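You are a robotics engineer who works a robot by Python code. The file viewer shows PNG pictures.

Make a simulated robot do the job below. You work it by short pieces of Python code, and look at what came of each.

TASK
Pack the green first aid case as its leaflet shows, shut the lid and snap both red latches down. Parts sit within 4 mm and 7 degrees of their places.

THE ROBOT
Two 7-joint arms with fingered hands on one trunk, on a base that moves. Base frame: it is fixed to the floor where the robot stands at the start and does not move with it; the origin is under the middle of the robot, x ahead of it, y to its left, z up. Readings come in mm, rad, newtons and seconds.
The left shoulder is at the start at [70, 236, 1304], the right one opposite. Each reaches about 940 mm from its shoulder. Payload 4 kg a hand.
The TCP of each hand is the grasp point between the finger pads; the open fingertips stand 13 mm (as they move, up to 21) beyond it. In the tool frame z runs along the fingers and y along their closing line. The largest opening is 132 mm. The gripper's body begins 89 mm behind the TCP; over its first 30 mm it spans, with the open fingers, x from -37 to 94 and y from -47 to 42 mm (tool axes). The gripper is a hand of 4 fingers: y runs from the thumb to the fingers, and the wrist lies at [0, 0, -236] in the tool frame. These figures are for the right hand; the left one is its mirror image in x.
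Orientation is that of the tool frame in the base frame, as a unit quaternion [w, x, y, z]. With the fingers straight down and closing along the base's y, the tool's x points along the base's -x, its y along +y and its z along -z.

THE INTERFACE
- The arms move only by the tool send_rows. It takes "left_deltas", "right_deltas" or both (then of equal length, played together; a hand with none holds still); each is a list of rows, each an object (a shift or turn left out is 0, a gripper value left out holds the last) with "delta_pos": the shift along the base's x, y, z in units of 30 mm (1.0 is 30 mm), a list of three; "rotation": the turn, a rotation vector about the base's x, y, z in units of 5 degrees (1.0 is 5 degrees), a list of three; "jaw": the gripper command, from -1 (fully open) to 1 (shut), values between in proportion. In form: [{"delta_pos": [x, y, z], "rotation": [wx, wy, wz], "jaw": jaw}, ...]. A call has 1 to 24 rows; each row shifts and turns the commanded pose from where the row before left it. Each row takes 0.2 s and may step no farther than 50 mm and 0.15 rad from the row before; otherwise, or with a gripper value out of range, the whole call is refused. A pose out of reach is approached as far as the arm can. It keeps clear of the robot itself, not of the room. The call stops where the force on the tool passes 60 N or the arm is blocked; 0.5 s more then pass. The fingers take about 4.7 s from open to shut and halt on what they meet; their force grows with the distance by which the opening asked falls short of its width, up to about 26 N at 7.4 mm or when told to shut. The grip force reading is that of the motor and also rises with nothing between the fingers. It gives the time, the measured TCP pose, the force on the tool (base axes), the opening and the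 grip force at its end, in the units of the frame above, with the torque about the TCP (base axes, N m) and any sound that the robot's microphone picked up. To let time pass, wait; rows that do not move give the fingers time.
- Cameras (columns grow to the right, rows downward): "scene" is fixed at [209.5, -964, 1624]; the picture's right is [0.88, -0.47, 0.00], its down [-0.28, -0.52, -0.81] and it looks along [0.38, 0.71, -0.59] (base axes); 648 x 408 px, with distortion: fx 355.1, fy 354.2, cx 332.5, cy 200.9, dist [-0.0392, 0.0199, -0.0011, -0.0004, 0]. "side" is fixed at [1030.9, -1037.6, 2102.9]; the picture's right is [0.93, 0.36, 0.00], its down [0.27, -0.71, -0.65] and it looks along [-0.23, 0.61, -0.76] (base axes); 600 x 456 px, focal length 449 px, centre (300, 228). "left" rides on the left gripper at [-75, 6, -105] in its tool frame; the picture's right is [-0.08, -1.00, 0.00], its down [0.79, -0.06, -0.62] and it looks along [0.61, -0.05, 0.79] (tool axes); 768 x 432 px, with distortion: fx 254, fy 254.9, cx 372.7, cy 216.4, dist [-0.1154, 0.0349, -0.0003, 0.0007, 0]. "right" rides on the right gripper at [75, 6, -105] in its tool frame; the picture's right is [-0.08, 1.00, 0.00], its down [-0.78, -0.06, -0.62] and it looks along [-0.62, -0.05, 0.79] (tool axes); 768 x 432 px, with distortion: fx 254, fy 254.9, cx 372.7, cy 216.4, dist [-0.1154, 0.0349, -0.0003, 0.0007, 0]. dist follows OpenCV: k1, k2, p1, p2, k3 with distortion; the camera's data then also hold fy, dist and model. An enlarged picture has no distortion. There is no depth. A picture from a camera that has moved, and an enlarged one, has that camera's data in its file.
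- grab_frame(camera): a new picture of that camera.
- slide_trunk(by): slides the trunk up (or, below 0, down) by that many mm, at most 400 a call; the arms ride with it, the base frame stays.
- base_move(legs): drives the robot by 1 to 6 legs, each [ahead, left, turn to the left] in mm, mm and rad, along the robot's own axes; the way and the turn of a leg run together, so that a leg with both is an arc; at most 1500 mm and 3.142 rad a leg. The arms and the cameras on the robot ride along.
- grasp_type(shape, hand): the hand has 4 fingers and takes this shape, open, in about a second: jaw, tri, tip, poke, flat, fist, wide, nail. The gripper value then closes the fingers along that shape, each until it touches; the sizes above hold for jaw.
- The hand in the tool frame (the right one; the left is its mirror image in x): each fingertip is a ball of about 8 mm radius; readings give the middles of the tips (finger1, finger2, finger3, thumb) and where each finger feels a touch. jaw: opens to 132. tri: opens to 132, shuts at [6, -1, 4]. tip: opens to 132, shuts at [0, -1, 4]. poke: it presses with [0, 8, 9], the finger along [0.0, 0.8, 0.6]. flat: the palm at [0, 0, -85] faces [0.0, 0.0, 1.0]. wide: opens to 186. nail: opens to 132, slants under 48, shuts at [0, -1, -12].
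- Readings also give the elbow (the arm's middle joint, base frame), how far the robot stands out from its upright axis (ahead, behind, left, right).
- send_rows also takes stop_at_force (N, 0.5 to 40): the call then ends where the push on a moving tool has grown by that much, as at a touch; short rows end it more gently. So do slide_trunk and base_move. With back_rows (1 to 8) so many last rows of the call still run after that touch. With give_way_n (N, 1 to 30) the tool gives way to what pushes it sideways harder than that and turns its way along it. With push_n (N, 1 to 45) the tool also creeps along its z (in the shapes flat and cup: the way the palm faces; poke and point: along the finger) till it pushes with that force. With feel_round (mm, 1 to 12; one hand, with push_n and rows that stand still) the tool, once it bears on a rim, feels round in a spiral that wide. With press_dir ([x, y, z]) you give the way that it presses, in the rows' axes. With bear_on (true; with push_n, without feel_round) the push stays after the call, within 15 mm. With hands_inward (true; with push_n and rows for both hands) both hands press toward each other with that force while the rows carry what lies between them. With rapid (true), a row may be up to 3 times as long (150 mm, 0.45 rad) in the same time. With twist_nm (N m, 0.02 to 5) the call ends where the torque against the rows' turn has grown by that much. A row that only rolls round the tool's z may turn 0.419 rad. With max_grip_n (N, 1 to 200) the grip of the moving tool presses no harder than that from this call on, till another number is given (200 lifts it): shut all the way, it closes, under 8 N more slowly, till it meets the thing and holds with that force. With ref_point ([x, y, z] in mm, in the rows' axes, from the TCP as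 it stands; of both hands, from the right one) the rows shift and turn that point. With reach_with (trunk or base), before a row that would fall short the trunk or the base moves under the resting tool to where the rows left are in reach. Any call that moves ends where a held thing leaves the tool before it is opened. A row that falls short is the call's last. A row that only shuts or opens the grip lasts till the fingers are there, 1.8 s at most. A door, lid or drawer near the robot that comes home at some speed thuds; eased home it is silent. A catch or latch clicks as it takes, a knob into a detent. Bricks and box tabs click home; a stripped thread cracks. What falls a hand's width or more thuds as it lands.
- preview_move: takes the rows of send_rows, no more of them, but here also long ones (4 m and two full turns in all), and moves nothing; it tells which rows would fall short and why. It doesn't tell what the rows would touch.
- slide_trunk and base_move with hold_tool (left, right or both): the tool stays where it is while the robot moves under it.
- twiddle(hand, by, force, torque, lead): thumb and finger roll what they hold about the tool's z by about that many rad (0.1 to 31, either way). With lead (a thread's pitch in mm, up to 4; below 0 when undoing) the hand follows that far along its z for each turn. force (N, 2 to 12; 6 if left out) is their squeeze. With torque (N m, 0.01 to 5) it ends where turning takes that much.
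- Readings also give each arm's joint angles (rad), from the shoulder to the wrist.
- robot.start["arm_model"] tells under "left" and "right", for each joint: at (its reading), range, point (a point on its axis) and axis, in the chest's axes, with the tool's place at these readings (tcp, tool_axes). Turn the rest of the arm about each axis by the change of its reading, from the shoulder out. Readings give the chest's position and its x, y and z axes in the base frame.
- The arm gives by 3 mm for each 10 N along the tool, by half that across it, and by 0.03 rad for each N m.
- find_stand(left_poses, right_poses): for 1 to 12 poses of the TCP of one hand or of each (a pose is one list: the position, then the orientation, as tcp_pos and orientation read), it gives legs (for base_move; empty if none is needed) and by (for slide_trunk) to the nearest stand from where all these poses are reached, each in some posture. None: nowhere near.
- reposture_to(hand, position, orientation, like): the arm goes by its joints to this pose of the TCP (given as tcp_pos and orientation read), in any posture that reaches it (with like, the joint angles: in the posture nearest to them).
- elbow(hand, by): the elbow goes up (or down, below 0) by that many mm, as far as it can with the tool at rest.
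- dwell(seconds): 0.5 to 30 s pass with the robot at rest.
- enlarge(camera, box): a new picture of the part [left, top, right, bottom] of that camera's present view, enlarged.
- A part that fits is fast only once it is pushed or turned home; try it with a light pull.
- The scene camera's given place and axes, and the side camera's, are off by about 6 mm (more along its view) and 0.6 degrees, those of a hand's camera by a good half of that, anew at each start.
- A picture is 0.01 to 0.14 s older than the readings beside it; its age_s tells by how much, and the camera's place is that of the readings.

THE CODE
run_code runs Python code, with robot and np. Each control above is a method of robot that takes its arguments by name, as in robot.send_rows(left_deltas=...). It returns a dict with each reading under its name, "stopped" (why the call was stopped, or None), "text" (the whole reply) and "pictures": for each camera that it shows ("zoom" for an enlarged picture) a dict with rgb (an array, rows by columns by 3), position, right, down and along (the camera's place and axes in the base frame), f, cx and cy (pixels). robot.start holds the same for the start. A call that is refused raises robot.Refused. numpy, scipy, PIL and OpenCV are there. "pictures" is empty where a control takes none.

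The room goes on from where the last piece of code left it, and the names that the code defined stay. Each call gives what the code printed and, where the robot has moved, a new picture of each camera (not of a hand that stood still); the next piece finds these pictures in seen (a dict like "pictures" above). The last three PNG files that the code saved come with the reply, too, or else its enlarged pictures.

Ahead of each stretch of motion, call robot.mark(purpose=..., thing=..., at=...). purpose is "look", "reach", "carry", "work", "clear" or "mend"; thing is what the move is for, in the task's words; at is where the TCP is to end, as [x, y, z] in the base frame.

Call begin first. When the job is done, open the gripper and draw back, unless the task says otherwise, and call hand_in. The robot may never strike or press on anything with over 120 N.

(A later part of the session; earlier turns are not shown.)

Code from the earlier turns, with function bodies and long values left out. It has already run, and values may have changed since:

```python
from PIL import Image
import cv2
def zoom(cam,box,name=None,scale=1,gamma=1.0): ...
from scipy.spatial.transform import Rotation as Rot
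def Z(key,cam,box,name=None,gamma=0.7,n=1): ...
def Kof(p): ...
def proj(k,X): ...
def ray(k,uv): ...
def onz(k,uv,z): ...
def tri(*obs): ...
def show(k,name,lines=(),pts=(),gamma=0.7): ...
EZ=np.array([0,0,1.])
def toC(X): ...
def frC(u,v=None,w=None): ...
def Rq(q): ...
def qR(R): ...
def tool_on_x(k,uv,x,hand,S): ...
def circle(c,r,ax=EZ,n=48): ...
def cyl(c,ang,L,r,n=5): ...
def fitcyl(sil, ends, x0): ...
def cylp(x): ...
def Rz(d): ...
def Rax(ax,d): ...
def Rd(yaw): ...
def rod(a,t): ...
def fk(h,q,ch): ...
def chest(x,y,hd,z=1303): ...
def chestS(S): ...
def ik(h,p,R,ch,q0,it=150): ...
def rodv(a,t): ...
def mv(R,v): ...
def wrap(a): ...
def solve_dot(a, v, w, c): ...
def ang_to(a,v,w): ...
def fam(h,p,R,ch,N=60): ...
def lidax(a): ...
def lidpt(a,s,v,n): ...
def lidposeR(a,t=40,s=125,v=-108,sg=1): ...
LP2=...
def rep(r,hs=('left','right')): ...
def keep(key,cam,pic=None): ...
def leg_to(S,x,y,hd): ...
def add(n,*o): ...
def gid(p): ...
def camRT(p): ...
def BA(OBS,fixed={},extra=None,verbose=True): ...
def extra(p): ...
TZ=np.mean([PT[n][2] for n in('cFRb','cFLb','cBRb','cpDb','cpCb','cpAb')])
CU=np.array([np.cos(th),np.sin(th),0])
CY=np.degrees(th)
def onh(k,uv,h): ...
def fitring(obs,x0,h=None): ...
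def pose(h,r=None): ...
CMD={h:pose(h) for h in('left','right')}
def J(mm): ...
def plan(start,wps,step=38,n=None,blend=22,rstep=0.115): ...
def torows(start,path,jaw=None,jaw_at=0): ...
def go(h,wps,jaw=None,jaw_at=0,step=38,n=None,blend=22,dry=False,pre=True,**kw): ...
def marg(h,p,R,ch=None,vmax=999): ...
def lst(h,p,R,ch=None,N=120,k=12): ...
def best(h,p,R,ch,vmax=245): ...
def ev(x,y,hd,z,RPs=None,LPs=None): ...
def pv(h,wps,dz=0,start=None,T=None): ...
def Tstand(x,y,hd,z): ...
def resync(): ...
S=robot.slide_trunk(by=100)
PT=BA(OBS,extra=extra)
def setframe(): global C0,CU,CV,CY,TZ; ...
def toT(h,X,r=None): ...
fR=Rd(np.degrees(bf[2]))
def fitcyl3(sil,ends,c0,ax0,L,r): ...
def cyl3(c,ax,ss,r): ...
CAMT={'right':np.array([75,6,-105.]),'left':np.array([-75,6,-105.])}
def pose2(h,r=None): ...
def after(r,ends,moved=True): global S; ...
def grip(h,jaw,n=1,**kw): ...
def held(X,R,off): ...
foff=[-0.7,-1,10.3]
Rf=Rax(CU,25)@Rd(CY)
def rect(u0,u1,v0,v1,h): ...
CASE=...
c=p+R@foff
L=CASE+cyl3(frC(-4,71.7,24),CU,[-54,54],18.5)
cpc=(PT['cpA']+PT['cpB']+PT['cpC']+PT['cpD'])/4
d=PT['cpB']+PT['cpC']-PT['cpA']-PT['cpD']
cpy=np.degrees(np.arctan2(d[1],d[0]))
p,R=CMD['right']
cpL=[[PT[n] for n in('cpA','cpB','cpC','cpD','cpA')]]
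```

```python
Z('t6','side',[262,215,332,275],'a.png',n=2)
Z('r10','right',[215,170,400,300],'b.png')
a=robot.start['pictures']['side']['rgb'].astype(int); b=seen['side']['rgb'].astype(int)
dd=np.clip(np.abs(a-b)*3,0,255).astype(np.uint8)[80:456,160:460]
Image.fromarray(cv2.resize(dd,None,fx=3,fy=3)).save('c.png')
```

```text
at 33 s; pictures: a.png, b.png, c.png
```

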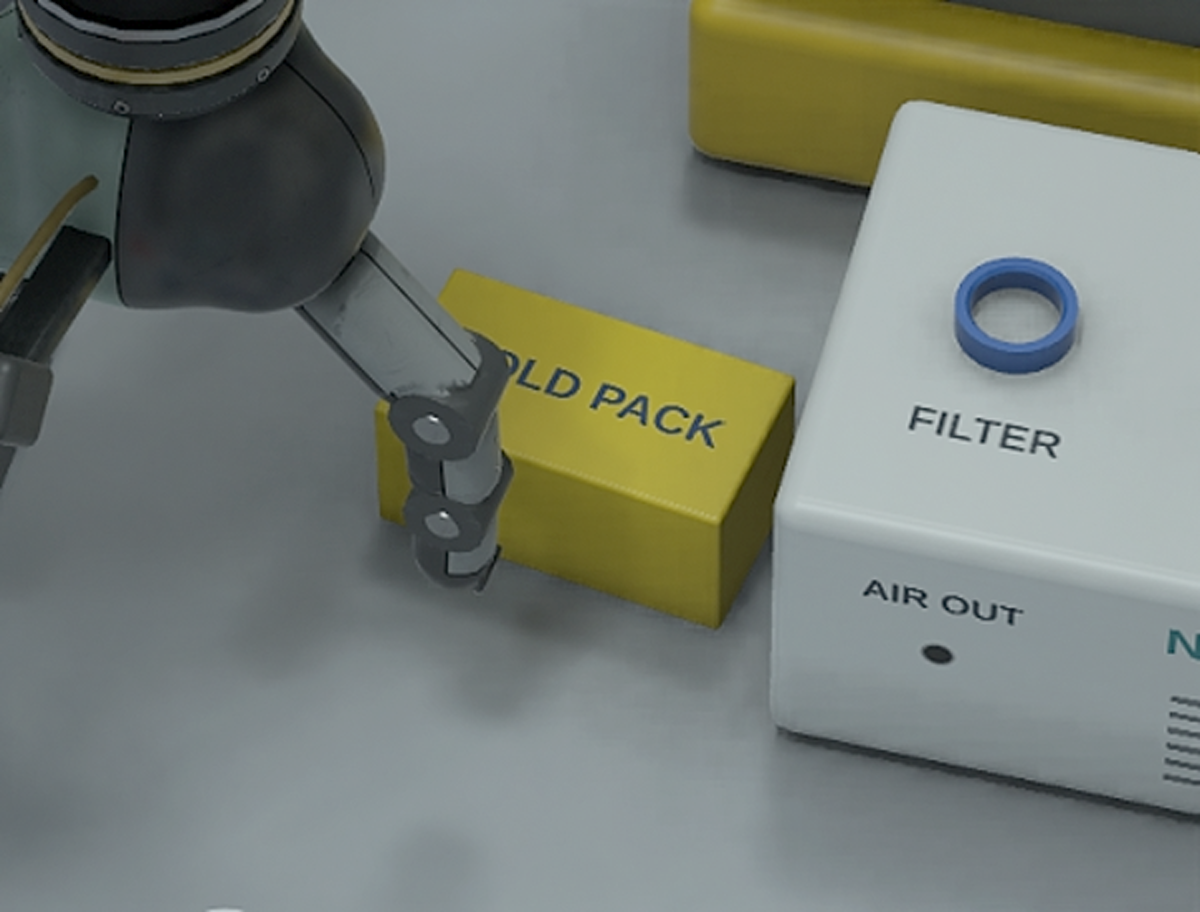

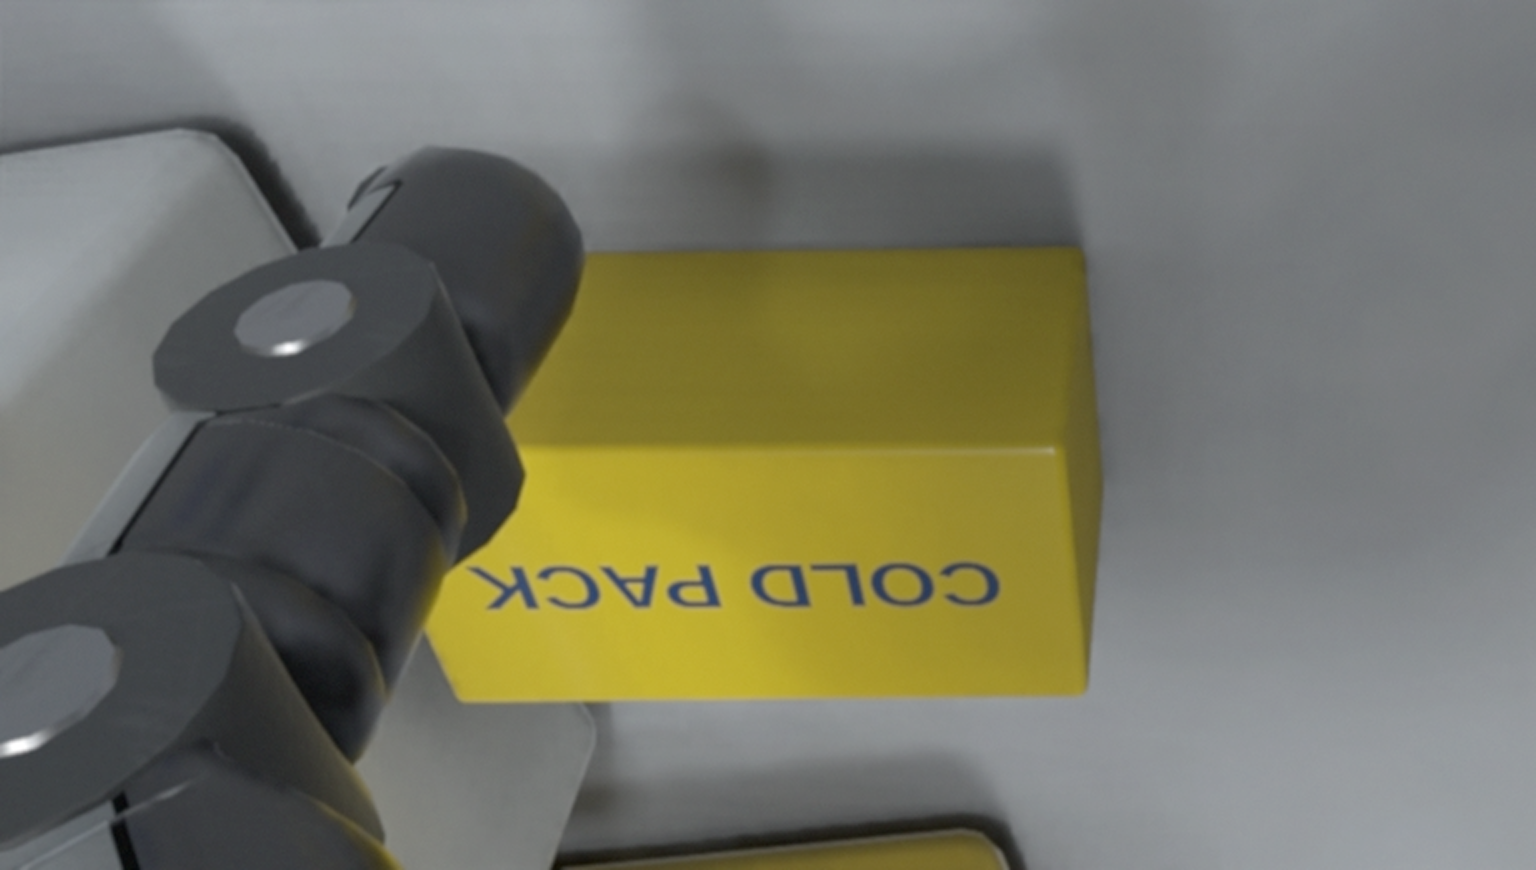

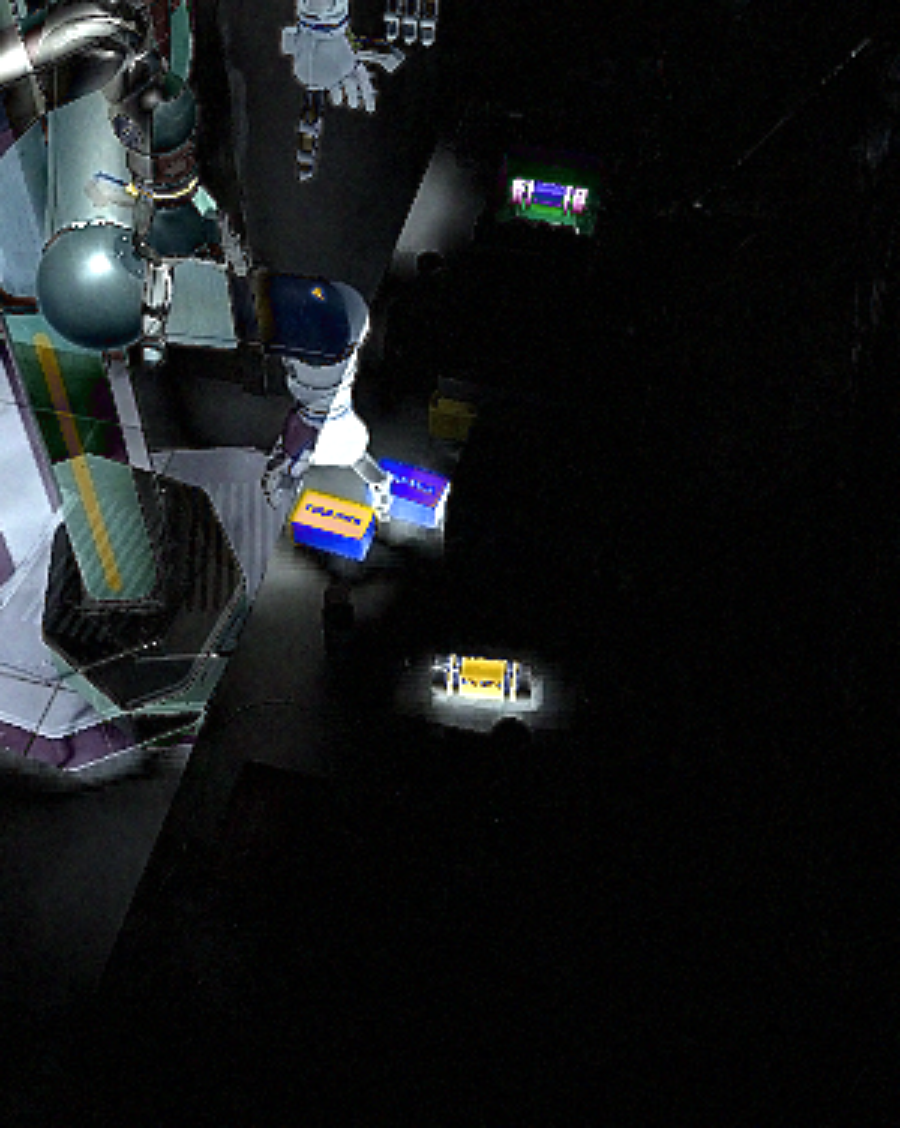

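```python
zt=859.5
for n,k,uv in [('A','t6',(456,268)),('B','t6',(795,377)),('C','t6',(719,522)),('D','t6',(374,406)),('A','r10',(1086,695)),('B','r10',(459,703)),('D','r10',(1059,449))]: print(n,k,onz(k,uv,zt))
print(onz('r10',(1082,247),TZ),onz('t6',(718,629),TZ))
print('neb',onz('t6',(772,729),TZ+3),onz('r10',(213,128),TZ+3),onz('r10',(597,730),TZ+3),tri(('t6',(777,505)),('r9',(185,645))))
for n,uv,x in [('f PIP',(1247,505),33),('f DIP',(1135,380),31),('t PIP',(276,684),10),('t DIP',(378,538),9)]:
    print(n,tool_on_x('r9',uv,x,'right',S))
```

```text
A t6 [615.24 -74.69 859.5 ]
B t6 [701.82 -77.43 859.5 ]
C t6 [ 700.23 -124.04  859.5 ]
D t6 [ 613.07 -120.53  859.5 ]
A r10 [613.34 -73.09 859.5 ]
B r10 [700.28 -75.04 859.5 ]
D r10 [ 612.2 -119.1  859.5]
[ 611.92 -120.66  820.29] [ 700.68 -125.08  820.29]
neb [ 723.2  -149.83  823.29] [ 721.97 -146.7   823.29] [707.14 -21.99 823.29] (array([ 721.86, -145.97,  901.93]), [0.1, 0.1])
f PIP [ 33.    58.66 -51.82]
f DIP [ 31.    64.71 -16.99]
t PIP [ 10.   -60.71 -50.2 ]
t DIP [  9.   -62.49 -16.05]
at 33 s; pictures: none, as the robot has not moved
```

```python
cpc=np.array([656.6,-97.8,859.5]); cpy=-1.6
robot.mark(purpose='mend',thing='cold pack',at=(cpc-EZ*3).tolist())
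go('right',[(cpc+[-8,-8,40],Rd(8)),(cpc+[0,1,25],Rd(cpy))],jaw=J(62),step=30,blend=10)
def box(c,R,l,w,h0,h1):
    q=[(-1,-1),(1,-1),(1,1),(-1,1),(-1,-1)]
    return [[c+R@np.array([a*l/2,b*w/2,h]) for a,b in q] for h in(h0,h1)]
cpL=box(cpc,Rz(cpy),87,47,0,-39.3)
Z('r11','right',[190,40,580,330]); show('r11','a.png',cpL)
Z('t7','scene',[305,180,365,240]); show('t7','b.png',cpL)
```

```text
right err [-0.96 -0.97  0.  ] [0.01 0.46 0.11]
t 36.4 stopped: None {}
right [656.  -97.8 883.8] C [ -67.88 -500.88   63.51] ypr [-1.49  0.46 -0.01] F [0.1, 0.4, 0.5] M [0.01, -0.02, -0.01] open 61.5 gf 0.0
   q [1.342, 1.274, -2.053, 2.033, -0.951, -0.349, 1.122] elbowC [-152.52 -719.93  541.21] tips [[22.9, 38.5, 4.9], [0.5, 39.2, 4.4], [-23.2, 39.2, 5.0], [0.0, -41.1, 3.6]] {}
at 36 s; pictures: scene, right, side, a.png, b.png
```

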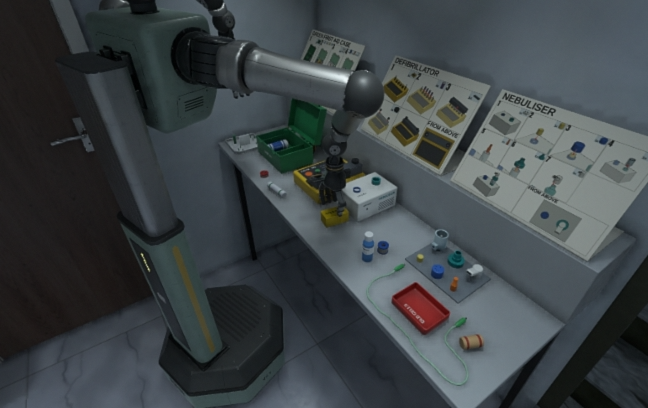

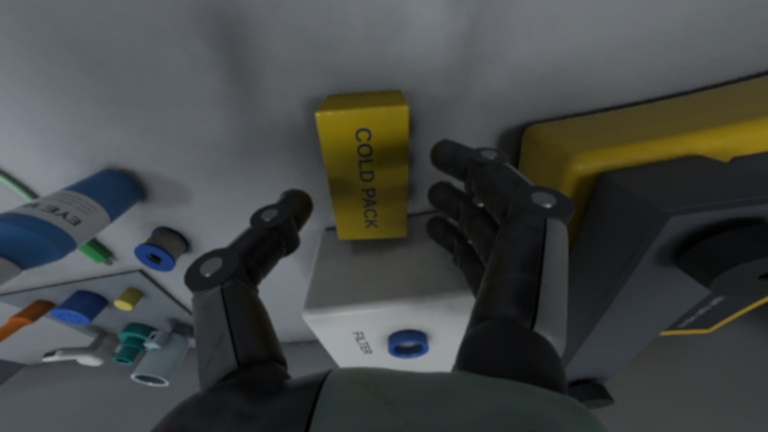

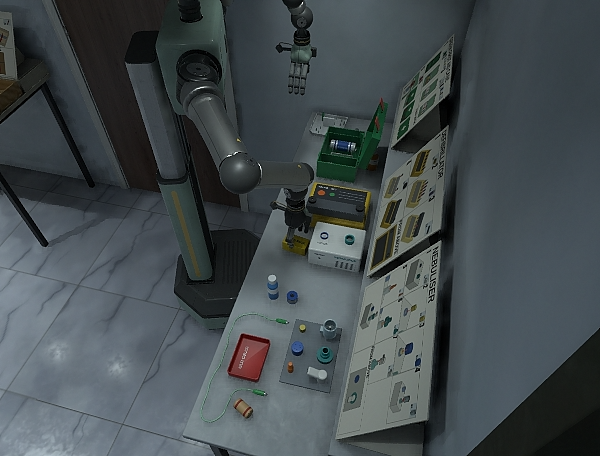

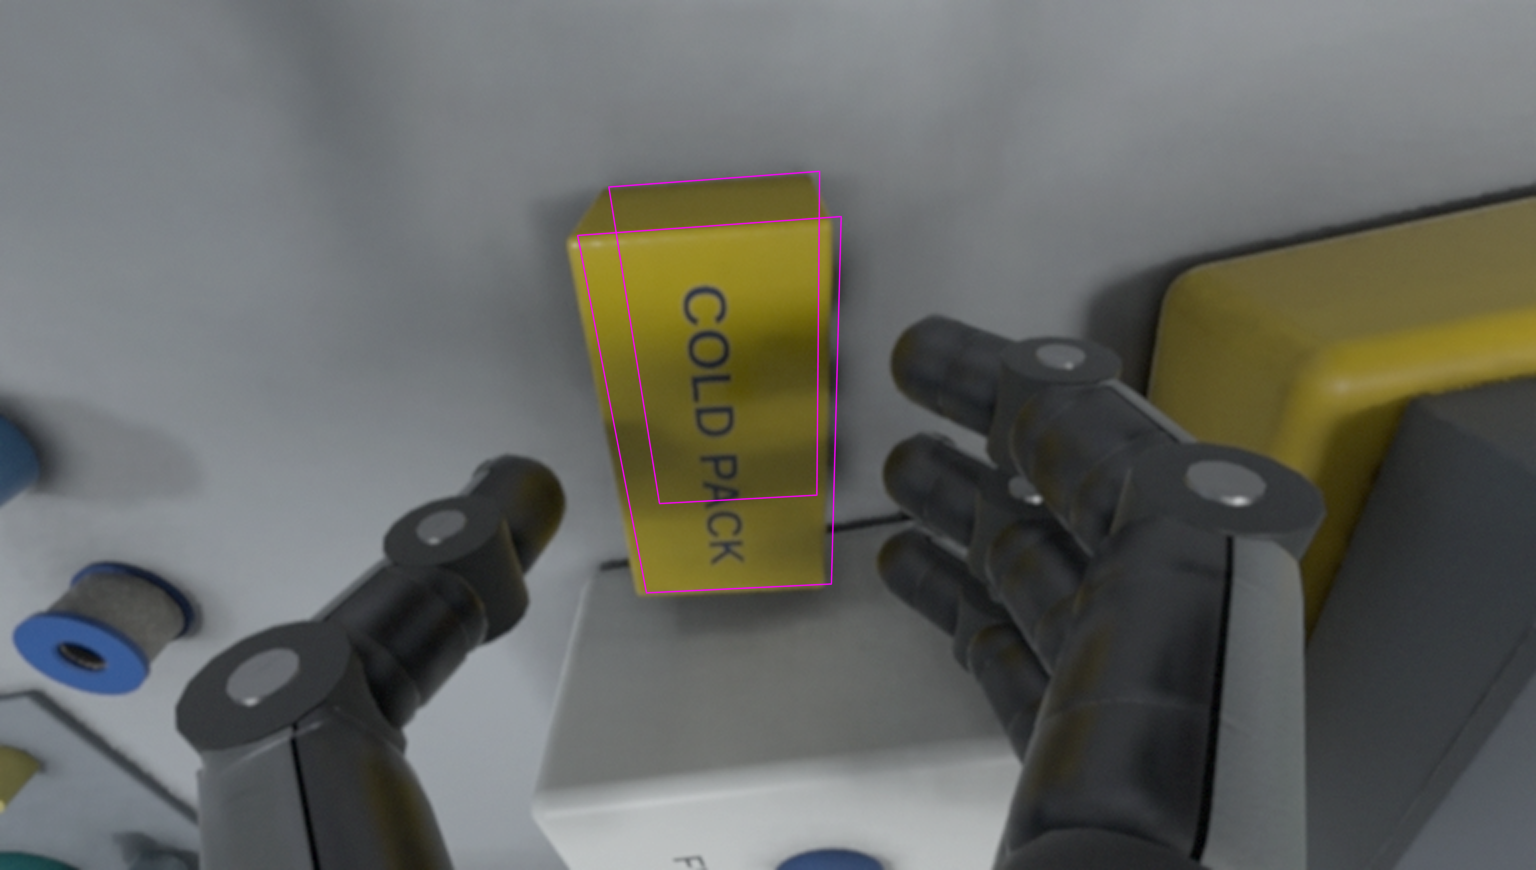

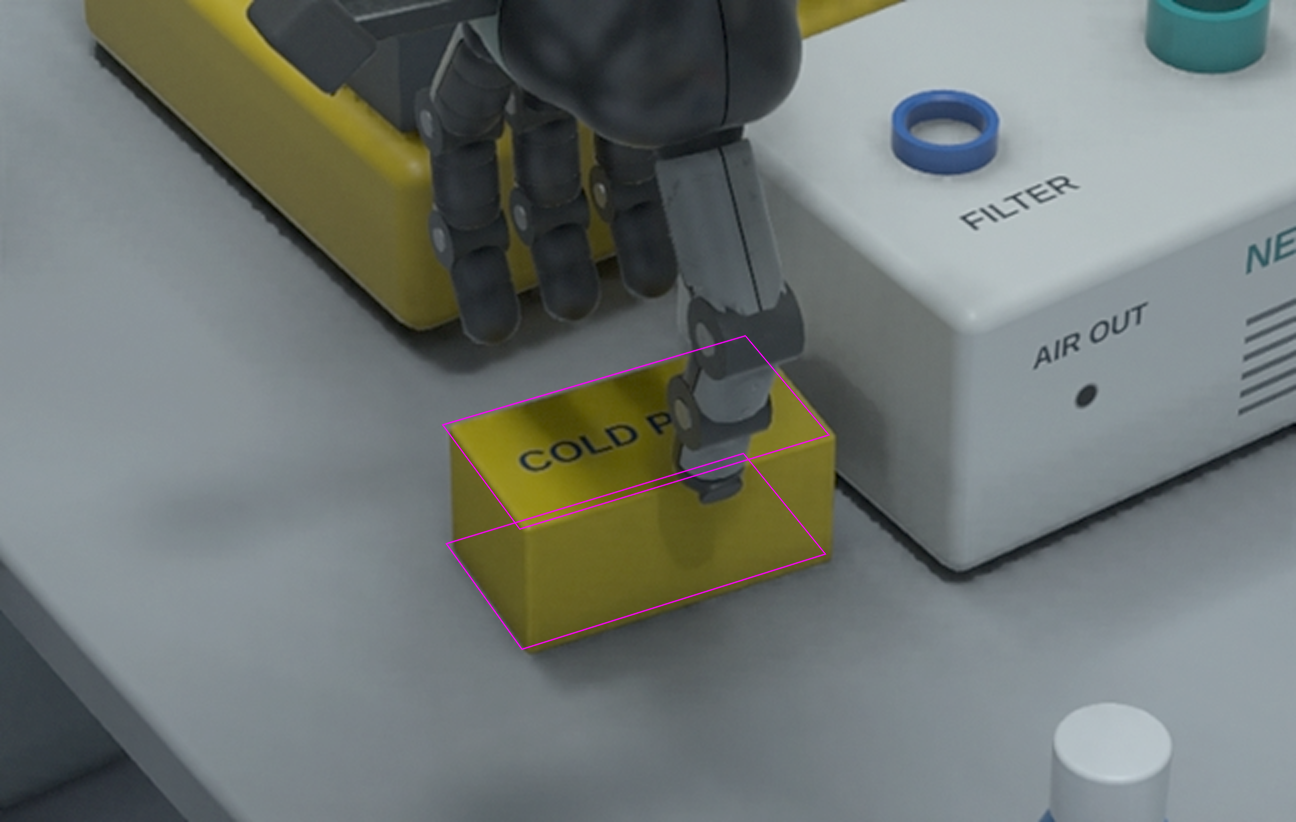

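```python
cpc=np.array([657.3,-99.3,859.5])
robot.mark(purpose='reach',thing='cold pack',at=[657.3,-98.2,857])
go('right',[([657.3,-98.2,857],Rd(cpy))],jaw=J(56),step=20)
grip('right',1,max_grip_n=10)
cpL=box(cpc,Rz(cpy),87,47,0,-39.3)
Z('r12','right',[190,40,580,330]); show('r12','a.png',cpL)
Z('t8','scene',[305,180,365,240]); show('t8','b.png',cpL)
```

```text
right err [ 1.15 -0.21 -0.79] [-0.23  0.   -0.  ]
t 37.8 stopped: None {}
right [658.9 -98.7 855.4] C [ -65.1  -502.11   35.11] ypr [-1.6  -0.   -0.23] F [0.2, -0.5, 0.0] M [-0.02, 0.0, -0.01] open 55.3 gf 0.0
   q [1.278, 1.23, -2.065, 1.963, -0.871, -0.367, 1.087] elbowC [-145.55 -710.97  528.71] tips [[23.5, 35.7, 5.4], [-1.3, 36.3, 5.8], [-22.3, 36.1, 4.3], [0.3, -36.5, 2.9]] {}
right err [ 0.67 -0.2  -0.39] [-0.11  0.   -0.  ]
t 39.1 stopped: None {}
right [659.  -98.8 855.4] C [ -65.02 -502.22   35.11] ypr [-1.6  -0.   -0.23] F [0.1, 0.6, -0.3] M [0.03, 0.0, -0.01] open 43.9 gf 9.8
   q [1.278, 1.23, -2.065, 1.963, -0.869, -0.367, 1.086] elbowC [-145.55 -710.97  528.71] tips [[22.8, 30.4, 4.7], [0.4, 29.6, 4.6], [-23.6, 29.9, 5.4], [0.3, -31.1, 2.3]] {'right_touch': [[22.7, 23.1, 4.8], [-0.9, 24.6, 5.7], [-23.0, 23.8, 4.2], [-0.2, -23.6, 3.0]]}
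{'left_mean force': [0.18, 0.13, 0.09], 'right_mean force': [-0.01, 0.06, 0.11]}
at 39 s; pictures: scene, right, side, a.png, b.png
```

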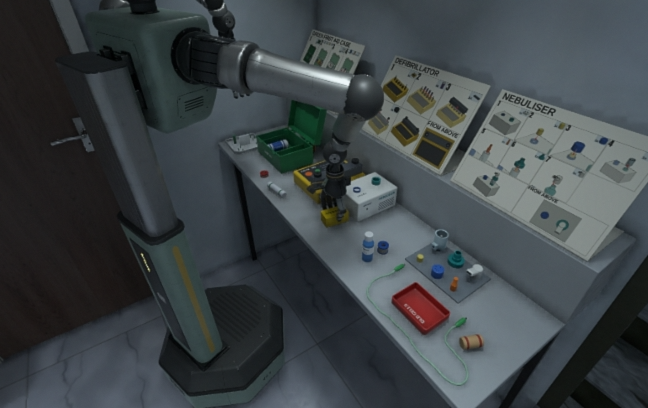

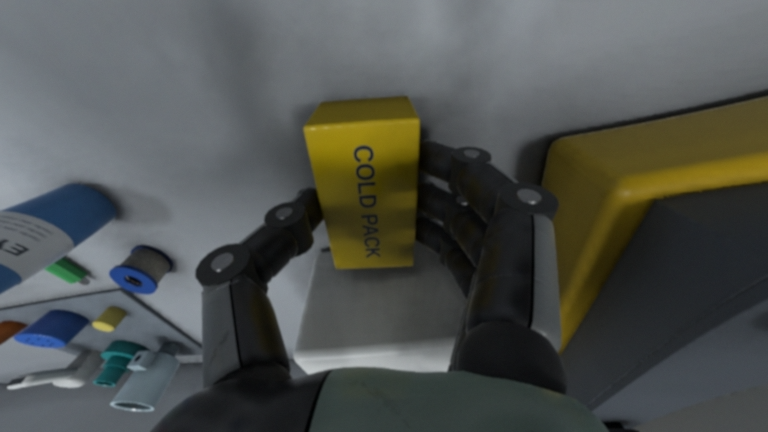

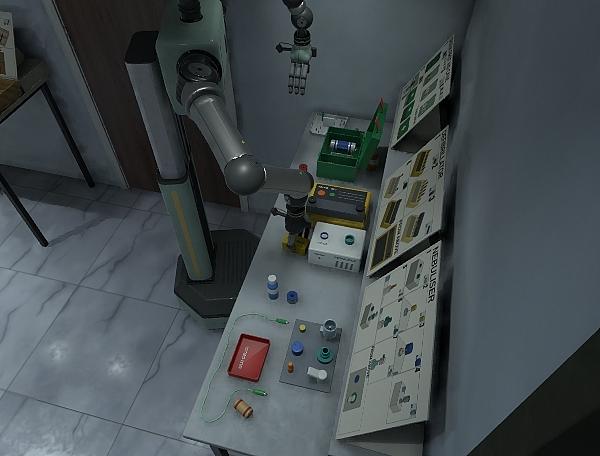

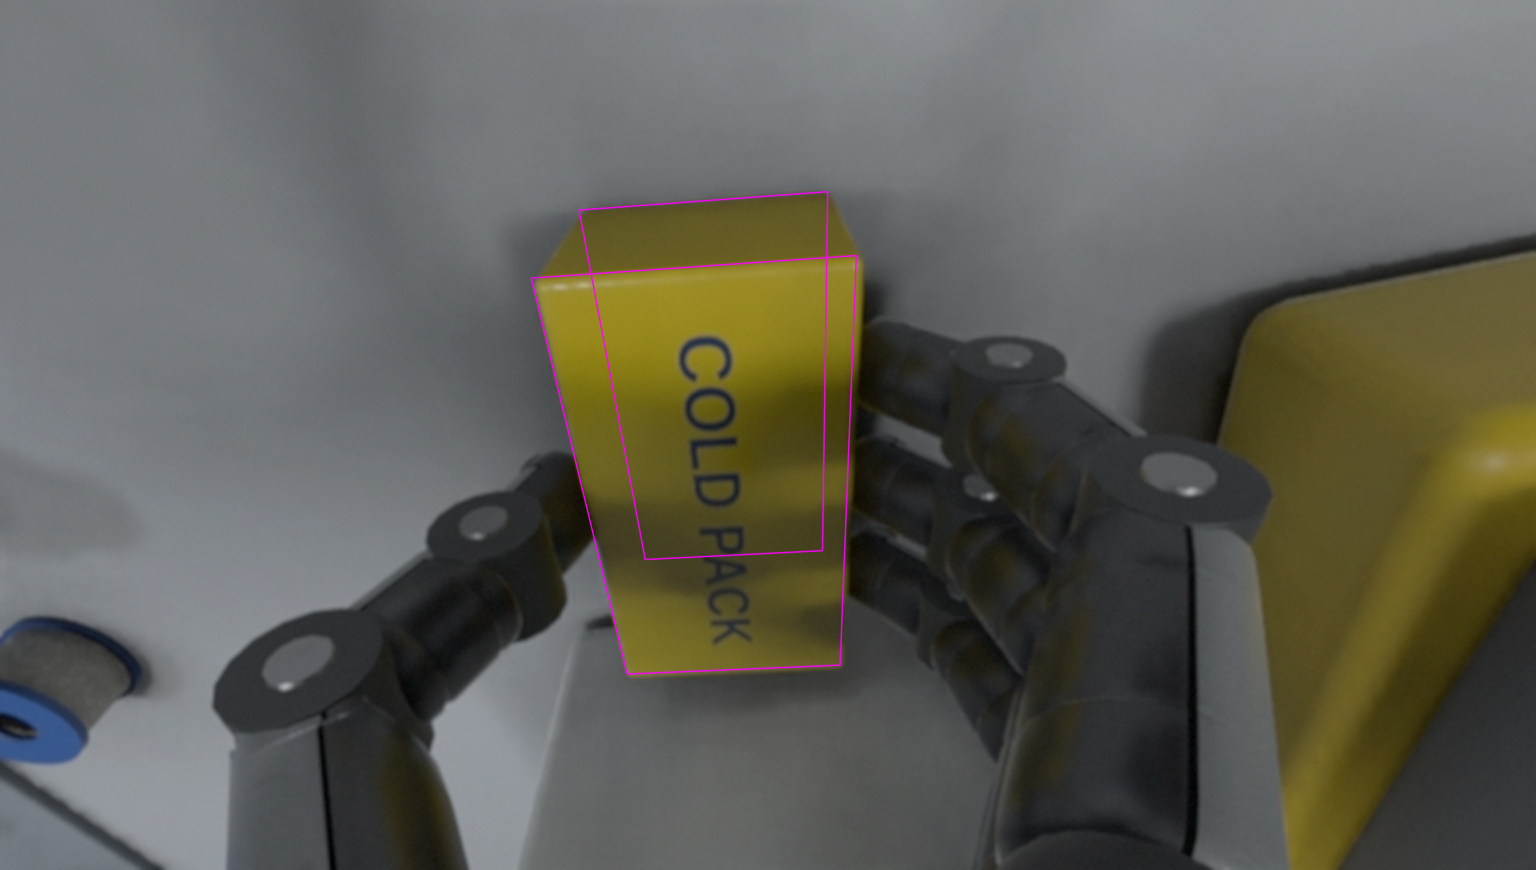

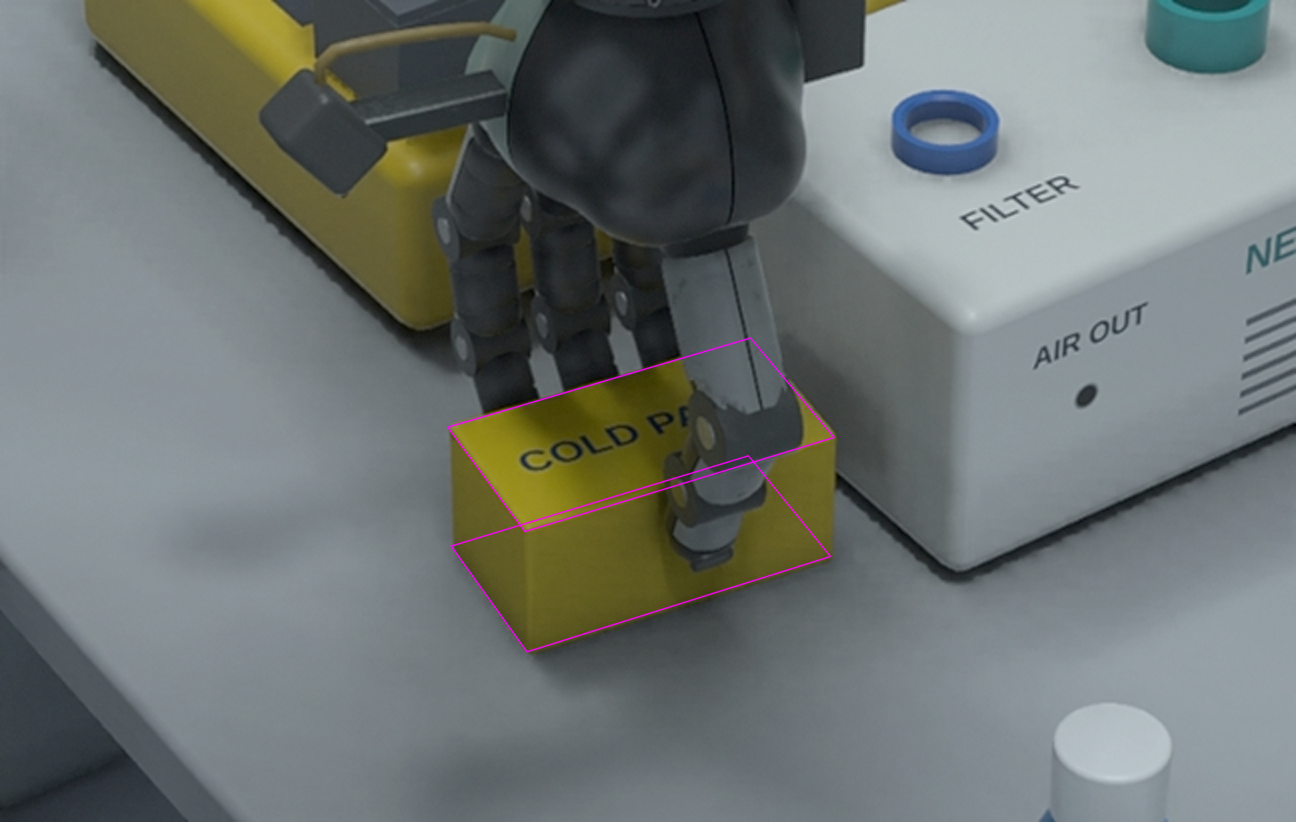

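```python
def segd(p,a,b):
    p,a,b=map(np.array,(p,a,b)); t=np.clip((p-a)@(b-a)/((b-a)@(b-a)),0,1); return np.linalg.norm(p-a-t*(b-a))
for n,uv,x in [('f PIP',(1179,473),33),('f DIP',(1009,354),31),('t PIP',(298,661),10),('t DIP',(482,522),9)]: print(n,tool_on_x('r12',uv,x,'right',S))
for uv in [(699,748),(683,291)]: print('ledge',onh('l9',uv,56.5))
for uv in [(772,580),(944,585),(770,295),(962,303)]: print('frame in',onh('l9',uv,16.2))
for be in (0,5,7,9,11):
  for hb in (6,8,10):
    b=np.radians(be); M=np.array([[np.cos(b),np.sin(b)],[-np.sin(b),np.cos(b)]])
    rb=M@[-23.5,0]+[0,hb]; lb=M@[23.5,0]+[0,hb]; vmax=28.9-(lb[0]+(16-lb[1])*np.tan(b)); vmin=-20.5-rb[0]; v=(vmax+vmin)/2
    T=[M@x+[v,hb] for x in [(-30.8,33.4),(-38.2,50.2),(-53.7,80.7)]]; Fg=[M@x+[v,hb] for x in [(30.3,30.8),(43.5,47)]]
    print(be,hb,'edges',round(rb[1],1),round(lb[1],1),'v',round(vmin,1),round(vmax,1),'thumb',round(min(segd(c,T[i],T[i+1]) for i in(0,1) for c in[(-38,h) for h in range(30,58)]+[(-44,67)])-9.3,1),'finger',round(segd((71.7,24),*Fg)-29.5,1))
coff=[1,-0.3,35.7]
for be in (7,9,11):
    Rc=Rax(CU,-be)@Rd(CY)
    print(be,pv('right',[([650,-90,980],Rd(0)),(frC(0,0,150),Rc),held(frC(0,4,9),Rc,coff)]),marg('right',*held(frC(0,4,9),Rc,coff)))
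```

```text
f PIP [ 33.    51.47 -44.95]
f DIP [31.   45.22 -9.21]
t PIP [ 10.   -54.98 -44.21]
t DIP [  9.   -39.15 -13.73]
ledge [ 75.2 -38.3  56.5]
ledge [-61.84 -38.36  56.5 ]
frame in [ 44.95 -20.58  16.2 ]
frame in [44.21 28.69 16.2 ]
frame in [-42.84 -20.87  16.2 ]
frame in [-43.06  28.58  16.2 ]
0 6 edges 6.0 6.0 v 3.0 5.4 thumb -6.1 finger 7.4
0 8 edges 8.0 8.0 v 3.0 5.4 thumb -5.2 finger 8.7
0 10 edges 10.0 10.0 v 3.0 5.4 thumb -4.3 finger 10.0
5 6 edges 8.0 4.0 v 2.9 4.4 thumb -1.0 finger 2.7
5 8 edges 10.0 6.0 v 2.9 4.6 thumb -0.3 finger 4.0
5 10 edges 12.0 8.0 v 2.9 4.8 thumb 0.5 finger 5.4
7 6 edges 8.9 3.1 v 2.8 4.0 thumb 0.9 finger 0.8
7 8 edges 10.9 5.1 v 2.8 4.2 thumb 1.6 finger 2.1
7 10 edges 12.9 7.1 v 2.8 4.5 thumb 2.3 finger 3.5
9 6 edges 9.7 2.3 v 2.7 3.5 thumb 2.7 finger -1.2
9 8 edges 11.7 4.3 v 2.7 3.8 thumb 3.4 finger 0.2
9 10 edges 13.7 6.3 v 2.7 4.2 thumb 4.1 finger 1.6
11 6 edges 10.5 1.5 v 2.6 3.0 thumb 4.5 finger -3.2
11 8 edges 12.5 3.5 v 2.6 3.4 thumb 5.1 finger -1.8
11 10 edges 14.5 5.5 v 2.6 3.8 thumb 5.7 finger -0.4
7 right hand would fall short: row 3 (row 3: joint 2 at its end (1 is at the shoulder); short by 72.0 mm and 0.0 rad; the last pose is in reach with the trunk moved by -150.0 mm; with reach_with the robot looks for a place from which the rows are in reach) 0.048224715349948044
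9 right hand would fall short: row 3 (row 3: joint 2 at its end (1 is at the shoulder); short by 106.0 mm and 0.0 rad; the last pose is in reach with the trunk moved by -200.0 mm; with reach_with the robot looks for a place from which the rows are in reach) 0.02050475773959365
11 right hand would fall short: row 2, 3 (row 2: joint 2 at its end (1 is at the shoulder); short by 13.0 mm and 0.0 rad; no clear posture reaches the last pose from here; it does with the base 71.0 mm ahead and 71.0 to the left; it does with the tool turned by [0.262, 0.035, 0.0] rad about the base axes; with reach_with the robot looks for a place from which the rows are in reach) -1
at 39 s; pictures: scene, side
```

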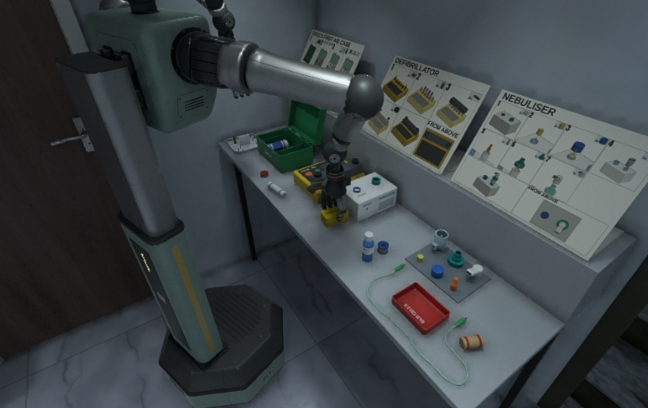

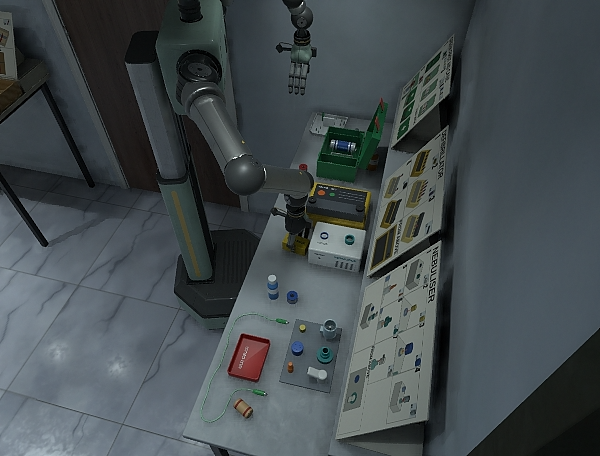

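```python
Rc=Rax(CU,-7)@Rd(CY)
seq3=[([650,-90,980],Rd(0)),(frC(0,0,150),Rc),held(frC(0,4,9),Rc,coff),(frC(0,0,150),Rc),([670,0,990],Rd(3)),([661,-316,980],Rd(0)),([661,-316,918],Rd(0)),([660,-280,980],Rd(0)),([660,-50,1060],Rd(3)),(frC(38,-82,215),Rd(CY)),(frC(38,-82,100),Rd(CY))]
c=chestS(S); el=c[1].T@(np.array(S['left_elbow'])-c[0])
for st in [(194.5,101,28),(210,120,25),(220,125,25),(230,130,25),(220,125,27),(235,135,24),(240,150,22),(220,140,24)]:
    ch=chest(*st,1404)
    print(st,'elbow v',toC(ch[0]+ch[1]@el)[1].round(),np.array([marg('right',*held(frC(0,4,9),Rc,coff),ch),marg('right',*seq3[5],ch),marg('right',*seq3[6],ch),marg('right',*seq3[8],ch),marg('left',*LP2[1][1:],ch),marg('left',frC(136,-6,97),Rd(186.6),ch)]),pv('right',seq3,T=Tstand(*st,1404))[:150])
```

```text
(194.5, 101, 28) elbow v 204.0 [ 0.11 -1.    0.13  0.15  0.2  -1.  ] right hand would fall short: row 3 (row 3: joint 2 at its end (1 is at the shoulder); short by 21.0 mm and 0.0 rad; another posture of the arm reaches
(210, 120, 25) elbow v 214.0 [ 0.09 -1.    0.15  0.13  0.3   0.22] every row is in reach
(220, 125, 25) elbow v 218.0 [ 0.1  -1.    0.12  0.1   0.33  0.23] every row is in reach
(230, 130, 25) elbow v 222.0 [ 0.11 -1.    0.1   0.06  0.36  0.25] every row is in reach
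(220, 125, 27) elbow v 223.0 [ 0.13 -1.   -1.    0.08  0.27  0.19] every row is in reach
(235, 135, 24) elbow v 223.0 [ 0.11 -1.    0.1   0.06  0.4   0.27] every row is in reach
(240, 150, 22) elbow v 232.0 [ 0.12 -1.    0.13  0.06  0.45  0.35] every row is in reach
(220, 140, 24) elbow v 230.0 [ 0.12 -1.    0.13  0.11  0.34  0.24] every row is in reach
at 39 s; pictures: scene, side
```

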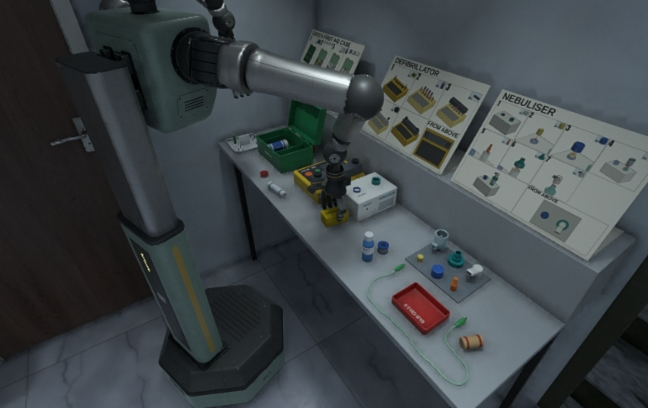

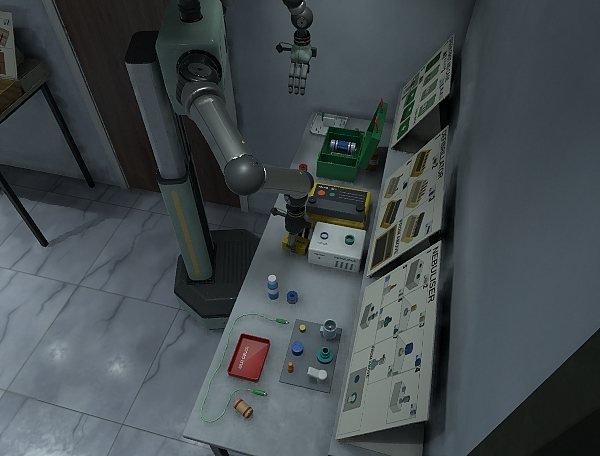

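```python
def shift_base(dx,dy,dh,**kw):
    global S
    x,y,h=S['robot x, y, heading']; S=robot.base_move(legs=[leg_to(S,x+dx,y+dy,np.degrees(h)+dh)],**kw)
    for hh in('left','right'): CMD[hh]=pose2(hh)
    rep(S); print(S['chest position'],np.degrees(np.arctan2(S['chest axes'][0][1],S['chest axes'][0][0])))
robot.mark(purpose='carry',thing='cold pack',at=held(frC(0,3.7,10),Rc,coff)[0].tolist())
go('right',[([655,-97,1000],Rd(0)),([655,60,1015],Rd(3)),(frC(0,5,165)-[31,24,0],Rz(1)@Rc)],step=42,blend=25)
shift_base(28,33,-1)
go('right',[held(frC(0,6,100),Rc,coff),held(frC(0,5.5,32),Rc,coff)],step=22,blend=10)
p,R=CMD['right']; L=CASE[:2]+[rect(-44.6,44.6,-20.7,28.7,16.2)]+box(p+R@coff,R,87,47,0,-39.3); print(toC(p+R@coff))
Z('r13','right',[190,20,580,330]); show('r13','a.png',L,gamma=0.6)
Z('l13','left',[270,105,430,215]); show('l13','b.png',L,gamma=0.55)
Z('t9','side',[320,125,375,175]); show('t9','c.png',L,gamma=0.6)
```

```text
right err [-1.83  0.81 -0.01] [ 0.46 -0.09 -0.1 ]
t 44.0 stopped: None {}
right [633.4 389.3 985.1] C [-34.55 -14.4  164.81] ypr [ 7.48 -0.15 -6.56] F [-0.2, -0.6, -1.5] M [0.04, 0.03, -0.02] open 44.2 gf 10.0
   q [1.623, -0.236, -2.068, 1.108, -1.244, 0.274, 1.667] elbowC [ -84.13 -245.34  586.01] tips [[22.8, 30.4, 4.7], [0.4, 29.6, 4.6], [-23.6, 29.9, 5.4], [0.3, -31.1, 2.3]] {'right_touch': [[23.0, 24.9, 4.9], [0.3, 24.4, 4.4], [-23.3, 22.3, 4.9], [0.4, -24.3, 3.0]]}
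t 45.5 stopped: None {}
left [ 523.9  439.1 1172.4] C [-137.63   47.61  352.11] ypr [-175.87   -0.12    0.11] F [0.4, 0.6, -0.3] M [-0.03, -0.05, -0.02] open 132.1 gf 0.1
   q [2.471, 0.478, -2.335, 2.313, -0.866, 0.405, 1.325] elbowC [-318.8   225.93  816.81] tips [[-22.2, 74.5, 5.4], [-0.3, 74.0, 5.5], [23.2, 74.7, 5.8], [0.6, -75.7, 3.9]] {}
right [667.6 416.7 982.9] C [  2.56   8.9  162.61] ypr [ 6.54  0.06 -7.  ] F [0.3, -0.9, -1.8] M [-0.01, 0.01, -0.01] open 44.2 gf 10.5
   q [1.621, -0.243, -2.072, 1.098, -1.25, 0.281, 1.662] elbowC [ -59.31 -216.9   582.21] tips [[22.8, 30.4, 4.7], [0.4, 29.6, 4.6], [-23.6, 29.9, 5.4], [0.3, -31.1, 2.3]] {'right_touch': [[23.2, 23.6, 4.5], [-0.4, 24.1, 5.9], [-23.6, 23.2, 4.4], [0.6, -24.4, 3.3]]}
[225.2, 142.0, 1401.7] 24.017174936428454
right err [-2.94 -3.14  2.04] [ 0.12 -0.05 -0.03]
t 47.5 stopped: None {}
right [663.5 414.5 889.7] C [-1.77  7.19 69.41] ypr [ 6.55 -0.07 -6.89] F [0.0, -0.5, -1.3] M [0.01, -0.05, 0.04] open 44.2 gf 9.7
   q [1.405, -0.318, -2.161, 0.857, -1.171, 0.211, 1.56] elbowC [ -80.31 -201.79  512.81] tips [[22.8, 30.4, 4.7], [0.4, 29.6, 4.6], [-23.6, 29.9, 5.4], [0.3, -31.1, 2.3]] {'right_touch': [[22.7, 24.5, 5.4], [0.8, 23.6, 5.2], [-22.7, 22.9, 5.1], [0.5, -23.8, 3.8]]}
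[-3.24  2.78 34.03]
at 48 s; pictures: scene, right, left, side, a.png, b.png, c.png
```

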